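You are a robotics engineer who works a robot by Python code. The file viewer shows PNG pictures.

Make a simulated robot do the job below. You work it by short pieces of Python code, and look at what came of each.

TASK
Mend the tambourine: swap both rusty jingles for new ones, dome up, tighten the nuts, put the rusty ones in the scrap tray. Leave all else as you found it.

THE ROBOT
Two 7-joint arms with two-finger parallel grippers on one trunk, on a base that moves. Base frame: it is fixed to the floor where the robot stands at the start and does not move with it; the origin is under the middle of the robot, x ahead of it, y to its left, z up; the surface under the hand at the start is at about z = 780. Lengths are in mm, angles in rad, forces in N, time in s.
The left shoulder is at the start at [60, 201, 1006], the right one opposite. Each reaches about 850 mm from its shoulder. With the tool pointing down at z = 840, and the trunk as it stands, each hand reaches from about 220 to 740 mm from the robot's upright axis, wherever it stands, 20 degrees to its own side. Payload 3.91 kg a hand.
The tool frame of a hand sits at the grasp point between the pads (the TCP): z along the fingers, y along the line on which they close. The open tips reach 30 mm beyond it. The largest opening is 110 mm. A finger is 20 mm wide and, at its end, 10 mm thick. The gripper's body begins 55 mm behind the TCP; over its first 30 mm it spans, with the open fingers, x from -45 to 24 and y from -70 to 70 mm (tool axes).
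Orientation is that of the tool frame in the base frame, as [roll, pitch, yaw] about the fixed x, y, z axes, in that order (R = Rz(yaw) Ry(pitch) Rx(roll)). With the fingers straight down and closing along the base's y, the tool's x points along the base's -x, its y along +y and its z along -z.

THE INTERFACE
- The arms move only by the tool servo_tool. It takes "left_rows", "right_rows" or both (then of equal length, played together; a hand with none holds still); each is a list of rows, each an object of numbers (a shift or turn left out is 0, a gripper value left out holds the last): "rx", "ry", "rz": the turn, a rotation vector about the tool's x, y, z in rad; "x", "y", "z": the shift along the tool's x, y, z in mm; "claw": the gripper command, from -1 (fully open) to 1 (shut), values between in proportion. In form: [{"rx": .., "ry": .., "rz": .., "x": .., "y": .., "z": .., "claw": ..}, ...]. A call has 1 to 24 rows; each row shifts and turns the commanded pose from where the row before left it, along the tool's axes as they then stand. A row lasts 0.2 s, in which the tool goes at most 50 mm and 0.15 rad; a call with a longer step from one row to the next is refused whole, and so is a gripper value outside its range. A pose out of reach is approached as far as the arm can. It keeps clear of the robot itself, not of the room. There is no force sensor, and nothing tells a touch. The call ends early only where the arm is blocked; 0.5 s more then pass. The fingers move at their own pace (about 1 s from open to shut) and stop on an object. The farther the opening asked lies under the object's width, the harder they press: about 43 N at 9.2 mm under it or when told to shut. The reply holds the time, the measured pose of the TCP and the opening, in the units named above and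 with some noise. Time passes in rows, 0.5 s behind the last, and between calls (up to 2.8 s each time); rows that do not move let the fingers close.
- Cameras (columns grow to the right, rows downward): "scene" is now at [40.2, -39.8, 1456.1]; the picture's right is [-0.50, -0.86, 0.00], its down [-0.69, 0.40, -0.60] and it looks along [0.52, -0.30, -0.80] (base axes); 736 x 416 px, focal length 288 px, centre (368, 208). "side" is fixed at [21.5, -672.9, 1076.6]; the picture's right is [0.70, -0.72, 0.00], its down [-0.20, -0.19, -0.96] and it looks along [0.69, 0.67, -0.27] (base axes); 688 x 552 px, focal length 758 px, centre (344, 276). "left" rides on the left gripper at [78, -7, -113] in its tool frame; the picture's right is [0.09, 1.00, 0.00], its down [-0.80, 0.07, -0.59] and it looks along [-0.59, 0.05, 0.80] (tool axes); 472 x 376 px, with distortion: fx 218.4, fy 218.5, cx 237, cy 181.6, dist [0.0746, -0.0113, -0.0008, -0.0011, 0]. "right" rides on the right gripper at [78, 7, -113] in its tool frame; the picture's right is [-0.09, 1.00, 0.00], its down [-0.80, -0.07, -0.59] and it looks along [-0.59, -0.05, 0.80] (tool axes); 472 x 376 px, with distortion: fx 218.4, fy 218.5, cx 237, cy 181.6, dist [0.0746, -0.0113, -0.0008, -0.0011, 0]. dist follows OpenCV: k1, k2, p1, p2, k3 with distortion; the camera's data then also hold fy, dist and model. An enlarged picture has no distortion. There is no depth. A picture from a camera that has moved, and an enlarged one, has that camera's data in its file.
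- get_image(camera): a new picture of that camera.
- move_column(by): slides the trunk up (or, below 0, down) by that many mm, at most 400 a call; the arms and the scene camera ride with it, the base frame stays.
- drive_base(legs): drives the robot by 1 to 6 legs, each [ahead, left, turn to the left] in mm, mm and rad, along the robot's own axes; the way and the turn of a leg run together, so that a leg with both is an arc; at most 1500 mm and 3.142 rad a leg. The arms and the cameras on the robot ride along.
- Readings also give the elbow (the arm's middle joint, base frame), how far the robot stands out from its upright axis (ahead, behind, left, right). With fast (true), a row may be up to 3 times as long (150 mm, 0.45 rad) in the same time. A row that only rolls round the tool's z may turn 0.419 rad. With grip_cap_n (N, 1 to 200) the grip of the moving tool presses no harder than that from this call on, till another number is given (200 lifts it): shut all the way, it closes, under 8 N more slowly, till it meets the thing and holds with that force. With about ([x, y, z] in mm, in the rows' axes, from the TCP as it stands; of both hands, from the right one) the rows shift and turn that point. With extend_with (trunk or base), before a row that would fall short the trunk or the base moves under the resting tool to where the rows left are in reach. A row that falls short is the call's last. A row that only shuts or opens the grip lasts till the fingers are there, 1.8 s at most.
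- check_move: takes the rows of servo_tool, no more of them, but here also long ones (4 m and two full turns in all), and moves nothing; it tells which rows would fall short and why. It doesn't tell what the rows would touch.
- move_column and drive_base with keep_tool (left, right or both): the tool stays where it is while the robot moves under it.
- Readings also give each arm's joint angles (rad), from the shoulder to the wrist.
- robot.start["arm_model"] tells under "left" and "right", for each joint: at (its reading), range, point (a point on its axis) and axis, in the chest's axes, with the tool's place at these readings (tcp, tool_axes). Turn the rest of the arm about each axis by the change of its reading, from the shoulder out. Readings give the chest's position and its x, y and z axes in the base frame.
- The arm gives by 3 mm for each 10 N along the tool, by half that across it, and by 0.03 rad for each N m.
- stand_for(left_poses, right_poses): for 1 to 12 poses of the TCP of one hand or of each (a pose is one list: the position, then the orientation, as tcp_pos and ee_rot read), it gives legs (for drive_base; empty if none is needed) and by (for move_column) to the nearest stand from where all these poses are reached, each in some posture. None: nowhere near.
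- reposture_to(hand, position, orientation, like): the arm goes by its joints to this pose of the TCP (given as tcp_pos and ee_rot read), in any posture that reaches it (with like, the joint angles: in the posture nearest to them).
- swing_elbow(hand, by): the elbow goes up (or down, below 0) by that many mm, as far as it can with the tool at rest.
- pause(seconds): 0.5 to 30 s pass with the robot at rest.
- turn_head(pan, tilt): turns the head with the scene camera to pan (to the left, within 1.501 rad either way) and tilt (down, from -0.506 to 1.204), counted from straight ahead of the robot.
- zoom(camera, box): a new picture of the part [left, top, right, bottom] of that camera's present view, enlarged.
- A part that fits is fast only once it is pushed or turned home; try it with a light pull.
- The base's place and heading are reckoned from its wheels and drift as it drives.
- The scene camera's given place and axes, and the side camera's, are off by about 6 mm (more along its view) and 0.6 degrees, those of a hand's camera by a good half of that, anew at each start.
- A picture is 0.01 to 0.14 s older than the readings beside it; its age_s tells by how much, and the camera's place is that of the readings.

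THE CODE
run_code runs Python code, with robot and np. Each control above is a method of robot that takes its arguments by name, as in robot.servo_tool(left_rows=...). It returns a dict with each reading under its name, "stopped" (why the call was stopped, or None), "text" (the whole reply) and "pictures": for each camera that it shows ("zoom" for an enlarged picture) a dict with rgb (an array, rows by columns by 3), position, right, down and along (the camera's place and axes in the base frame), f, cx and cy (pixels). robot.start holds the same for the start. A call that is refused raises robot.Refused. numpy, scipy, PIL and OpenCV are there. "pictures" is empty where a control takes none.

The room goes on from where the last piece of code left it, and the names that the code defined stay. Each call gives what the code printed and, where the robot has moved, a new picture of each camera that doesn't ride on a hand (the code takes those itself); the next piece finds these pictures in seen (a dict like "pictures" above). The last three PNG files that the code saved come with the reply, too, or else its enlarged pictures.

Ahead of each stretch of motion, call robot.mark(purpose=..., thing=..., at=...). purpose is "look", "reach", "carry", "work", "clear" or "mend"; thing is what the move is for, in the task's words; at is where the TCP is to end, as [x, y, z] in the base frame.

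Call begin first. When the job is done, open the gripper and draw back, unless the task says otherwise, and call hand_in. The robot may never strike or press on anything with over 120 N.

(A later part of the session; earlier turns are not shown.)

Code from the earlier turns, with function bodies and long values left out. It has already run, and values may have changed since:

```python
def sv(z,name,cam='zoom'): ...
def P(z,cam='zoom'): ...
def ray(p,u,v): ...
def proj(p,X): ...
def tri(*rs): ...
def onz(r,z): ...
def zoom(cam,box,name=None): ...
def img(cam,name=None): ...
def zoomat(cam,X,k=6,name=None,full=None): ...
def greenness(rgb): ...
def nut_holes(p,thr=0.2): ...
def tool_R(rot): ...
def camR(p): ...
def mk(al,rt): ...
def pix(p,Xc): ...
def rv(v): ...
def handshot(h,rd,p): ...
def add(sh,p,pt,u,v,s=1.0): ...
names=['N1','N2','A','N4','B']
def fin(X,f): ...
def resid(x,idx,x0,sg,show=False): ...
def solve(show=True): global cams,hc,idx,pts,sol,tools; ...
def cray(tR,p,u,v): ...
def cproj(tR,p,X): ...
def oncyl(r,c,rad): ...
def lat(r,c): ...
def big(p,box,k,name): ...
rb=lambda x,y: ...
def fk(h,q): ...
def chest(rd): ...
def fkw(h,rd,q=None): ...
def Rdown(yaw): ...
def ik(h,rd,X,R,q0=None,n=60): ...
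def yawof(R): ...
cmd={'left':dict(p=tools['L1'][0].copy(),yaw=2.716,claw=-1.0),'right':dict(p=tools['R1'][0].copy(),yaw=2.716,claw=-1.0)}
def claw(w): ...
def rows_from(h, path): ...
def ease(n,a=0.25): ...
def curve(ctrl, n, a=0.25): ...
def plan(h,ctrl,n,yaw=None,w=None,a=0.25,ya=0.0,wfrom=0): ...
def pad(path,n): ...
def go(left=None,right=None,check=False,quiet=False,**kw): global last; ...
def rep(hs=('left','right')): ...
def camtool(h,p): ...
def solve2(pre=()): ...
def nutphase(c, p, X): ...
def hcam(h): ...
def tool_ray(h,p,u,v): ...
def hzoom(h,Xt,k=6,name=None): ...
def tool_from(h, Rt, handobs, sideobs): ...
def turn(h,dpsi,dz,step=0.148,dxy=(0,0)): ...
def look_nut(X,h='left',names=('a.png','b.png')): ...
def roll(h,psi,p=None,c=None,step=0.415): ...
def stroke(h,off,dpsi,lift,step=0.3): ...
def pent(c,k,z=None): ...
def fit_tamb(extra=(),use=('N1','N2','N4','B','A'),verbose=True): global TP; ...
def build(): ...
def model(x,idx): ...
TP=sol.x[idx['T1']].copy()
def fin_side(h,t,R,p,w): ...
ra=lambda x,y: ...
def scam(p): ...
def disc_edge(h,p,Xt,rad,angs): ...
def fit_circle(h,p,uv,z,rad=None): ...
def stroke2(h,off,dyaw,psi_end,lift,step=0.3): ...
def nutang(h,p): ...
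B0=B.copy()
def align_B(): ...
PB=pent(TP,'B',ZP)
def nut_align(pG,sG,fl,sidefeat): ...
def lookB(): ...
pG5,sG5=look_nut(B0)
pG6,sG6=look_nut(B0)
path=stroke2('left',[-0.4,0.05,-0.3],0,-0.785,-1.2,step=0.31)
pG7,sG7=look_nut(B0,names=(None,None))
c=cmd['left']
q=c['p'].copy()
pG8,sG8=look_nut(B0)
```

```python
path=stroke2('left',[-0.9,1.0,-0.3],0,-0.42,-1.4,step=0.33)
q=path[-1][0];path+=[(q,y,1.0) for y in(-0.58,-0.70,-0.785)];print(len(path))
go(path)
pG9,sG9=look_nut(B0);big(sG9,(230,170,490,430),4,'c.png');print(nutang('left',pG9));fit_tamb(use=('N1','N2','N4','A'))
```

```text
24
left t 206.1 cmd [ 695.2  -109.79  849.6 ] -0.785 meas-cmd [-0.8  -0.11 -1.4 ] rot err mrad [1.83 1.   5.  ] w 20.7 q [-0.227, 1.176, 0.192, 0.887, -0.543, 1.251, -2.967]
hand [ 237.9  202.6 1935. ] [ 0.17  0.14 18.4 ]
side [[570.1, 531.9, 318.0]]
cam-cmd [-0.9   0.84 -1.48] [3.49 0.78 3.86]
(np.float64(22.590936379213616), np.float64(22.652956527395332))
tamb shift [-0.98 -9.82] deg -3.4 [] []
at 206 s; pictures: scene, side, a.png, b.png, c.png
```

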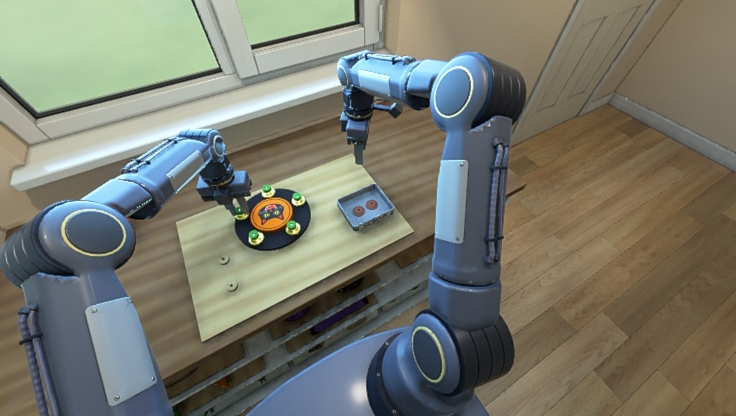

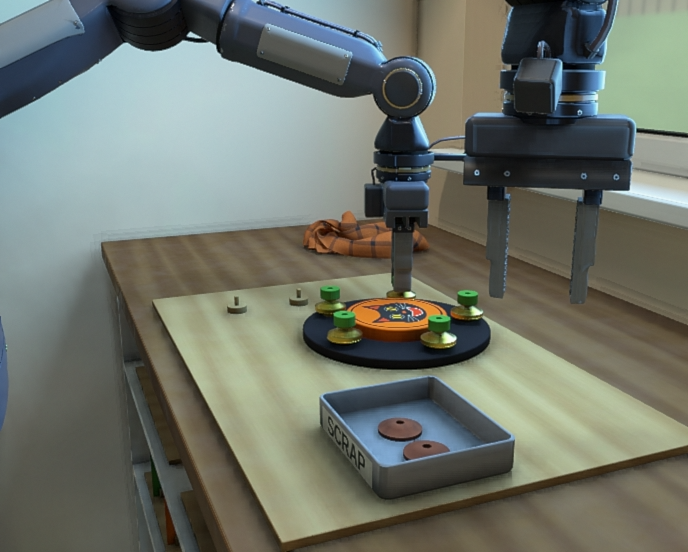

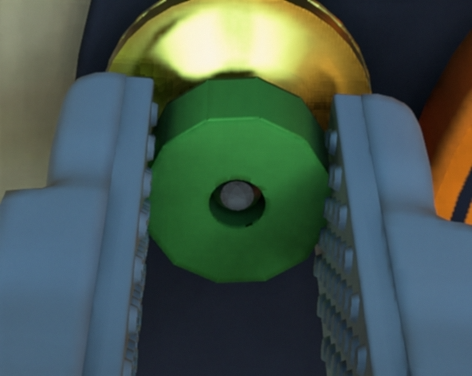

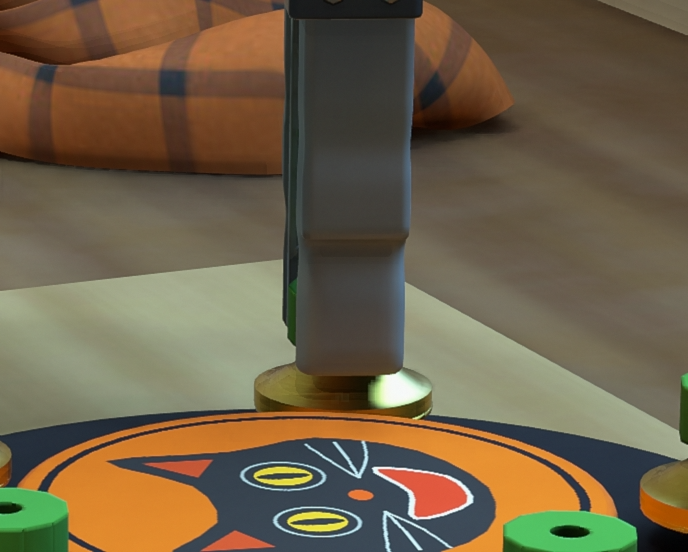

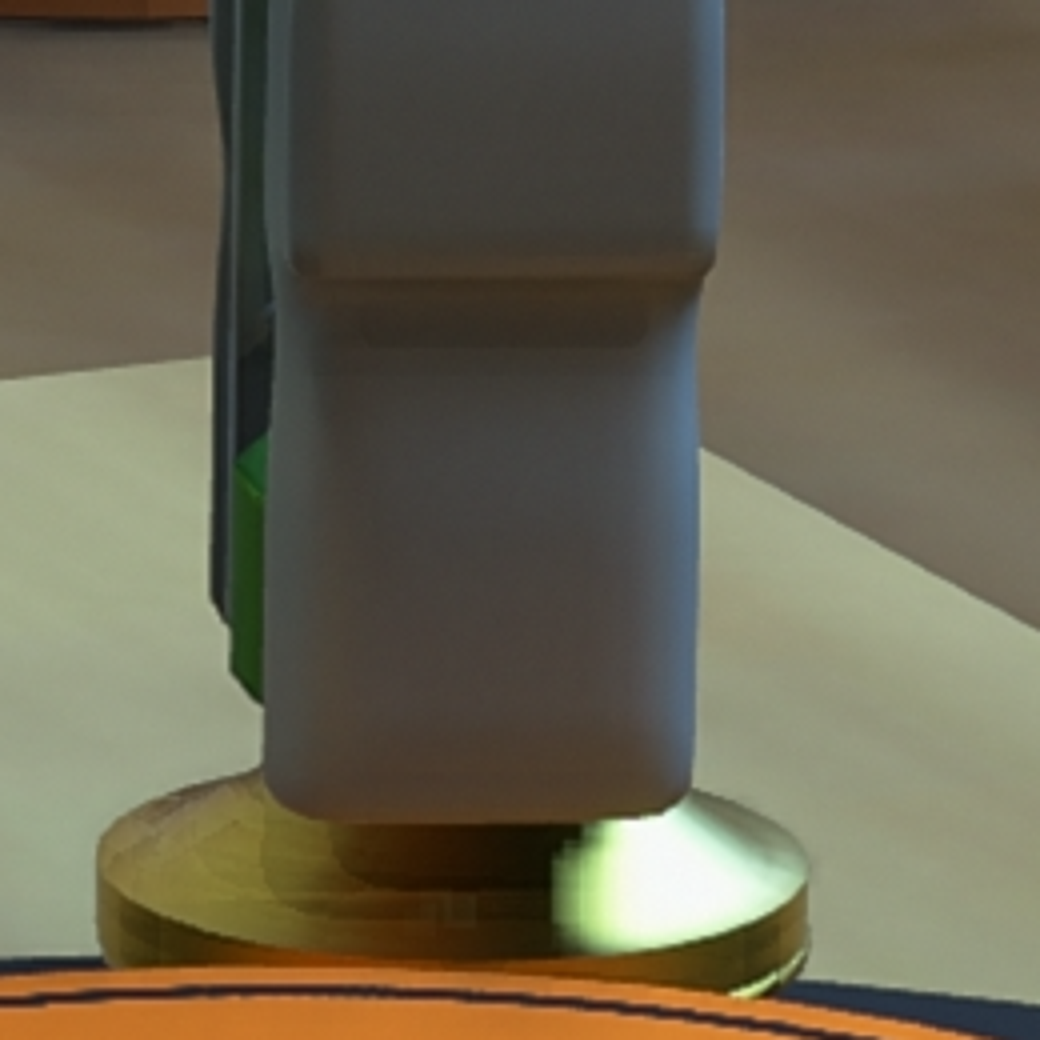

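```python
c=cmd['left'];q=c['p'].copy();end=np.array([610,90,960.])
robot.mark(purpose='clear',thing='tambourine',at=[float(x) for x in end])
path=[(q,c['yaw'],claw(36))]+plan('left',[q+[0,0,70],q+[-5,10,105],end],11,yaw=0.5,w=110,a=0.3)
path=[(p,(y if i>1 else c['yaw']),(cl if i>2 else claw(36))) for i,(p,y,cl) in enumerate(path)]
ys=np.r_[[c['yaw']]*2,np.linspace(c['yaw'],0.5,11)[1:]];path=[(p,ys[i],cl) for i,(p,y,cl) in enumerate(path)]
go(path)
TP=np.array([TP[0]-7,TP[1]+8,TP[2]-0.122]);fit_tamb();fit_tamb()
full=img('side')
for k in names:
    p=zoomat('side',pent(TP,k),full=full);e=cproj(cams['D'],p,pent(TP,k));hs=[h for h in nut_holes(p) if h[2]>100 and np.hypot(h[0]-e[0],h[1]-e[1])<30]
    if hs: print(k,np.round(np.array(hs[0][:2])-e,2))
f1=zoom('side',[290,255,510,385],'a.png');f2=zoom('scene',[195,160,415,300],'b.png');f3=zoom('side',[315,265,430,357],'c.png')
```

```text
left t 209.5 cmd [610.  90. 960.] 0.5 meas-cmd [-0.4  0.6 -1. ] rot err mrad [0.44 2.52 3.  ] w 109.6 q [-0.246, 0.436, -0.075, 1.695, -0.351, 1.103, -1.864]
tamb shift [-9.72 -1.05] deg -12.02 ['N1', 'N2', 'N4', 'B', 'A'] [ 0.36 -0.23  0.17  0.14 -0.64 -0.03  0.25 -0.22 -0.15 -0.08]
tamb shift [-9.72 -1.09] deg -12.03 ['N1', 'N2', 'N4', 'B', 'A'] [ 0.35 -0.15  0.22  0.24 -0.66 -0.31  0.21 -0.17 -0.14 -0.06]
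N1 [-0.53  0.23]
N2 [-0.19 -0.14]
A [ 0.12 -0.01]
N4 [0.42 0.26]
B [-0.53  0.07]
at 210 s; pictures: scene, side, a.png, b.png, c.png
```

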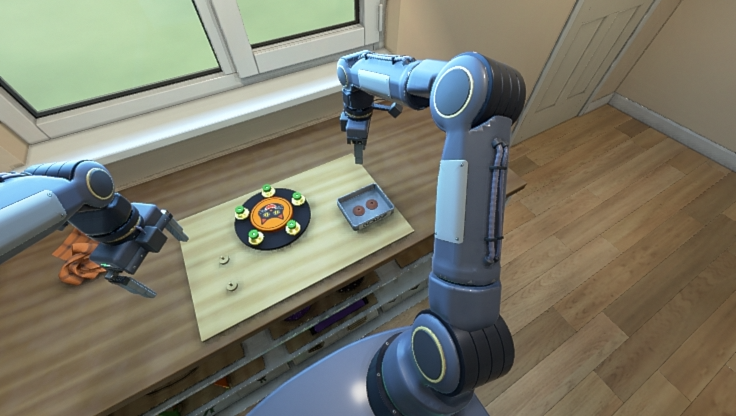

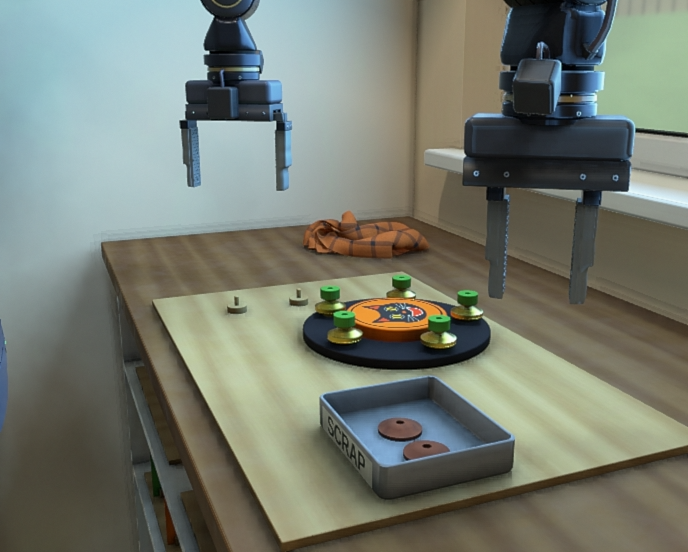

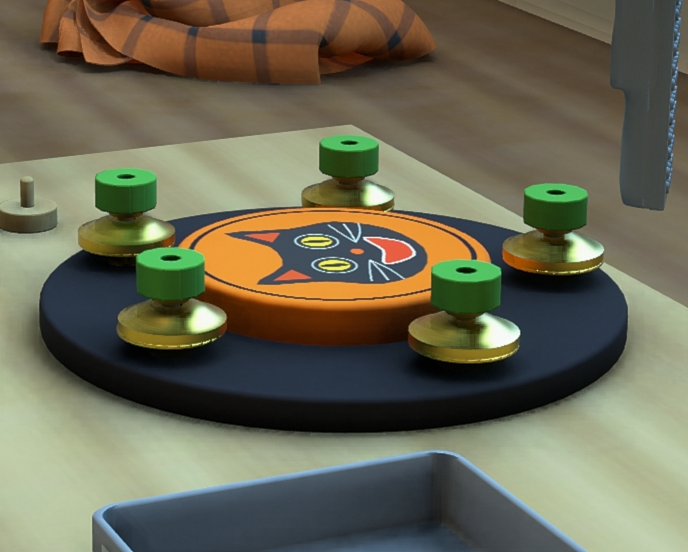

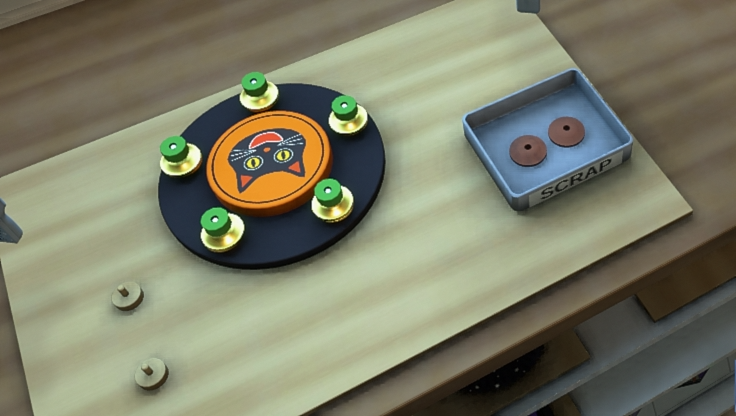

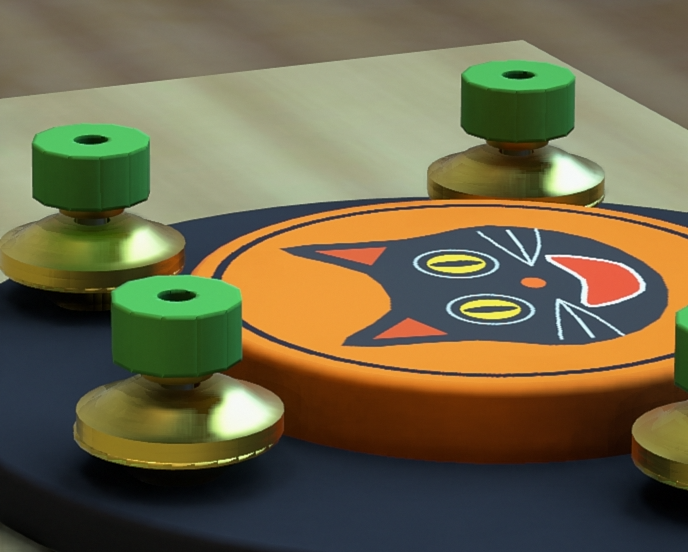

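```python
c=cmd['right']
robot.mark(purpose='clear',thing='tambourine',at=[float(x) for x in c['p']])
go(right=[(c['p'].copy(),c['yaw'],-1.0)])
fit_tamb()
f1=zoom('side',[290,255,560,470],'a.png')
```

```text
right t 210.7 cmd [ 500. -400.  940.] 3.65 meas-cmd [2.1 0.  0.7] rot err mrad [4.88 2.73 3.19] w 110.1 q [0.188, 0.674, 0.129, 1.203, -0.447, 1.271, -0.89]
tamb shift [-9.72 -1.08] deg -12.02 ['N1', 'N2', 'N4', 'B', 'A'] [ 0.43 -0.26  0.23  0.16 -0.72 -0.29  0.24 -0.12 -0.19  0.01]
at 211 s; pictures: scene, side, a.png
```

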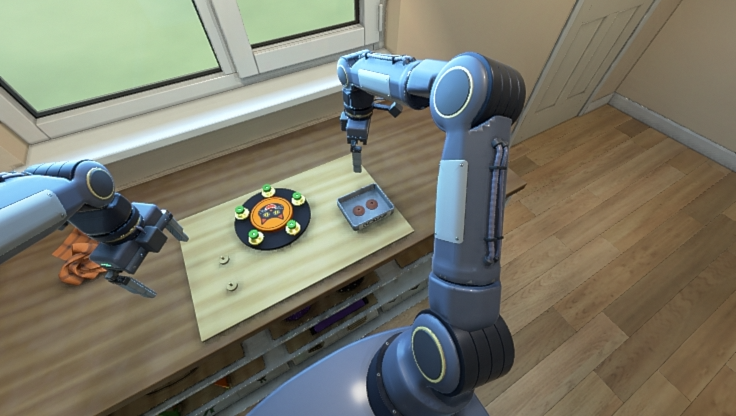

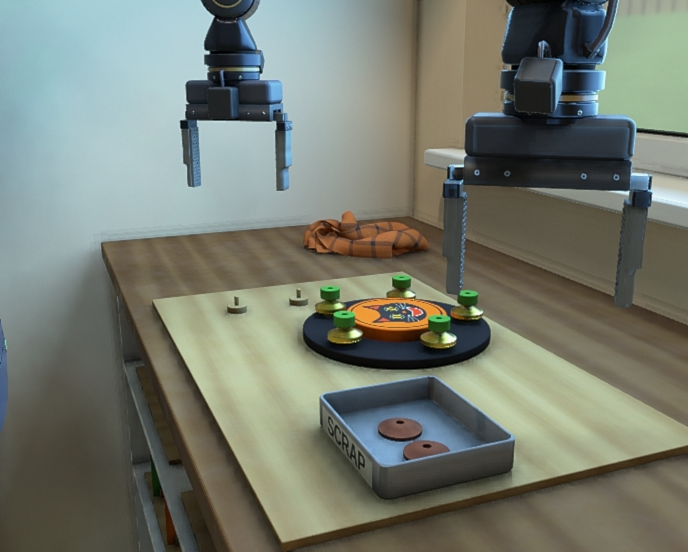

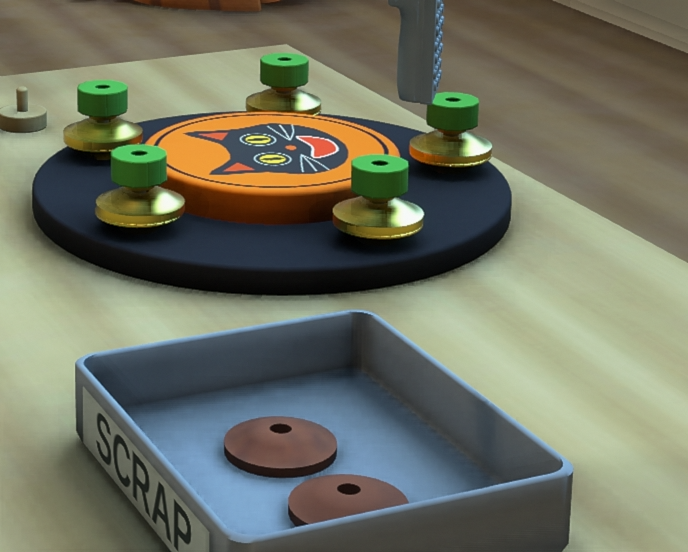

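Request:
hand_in()

```text
Handed in.
```

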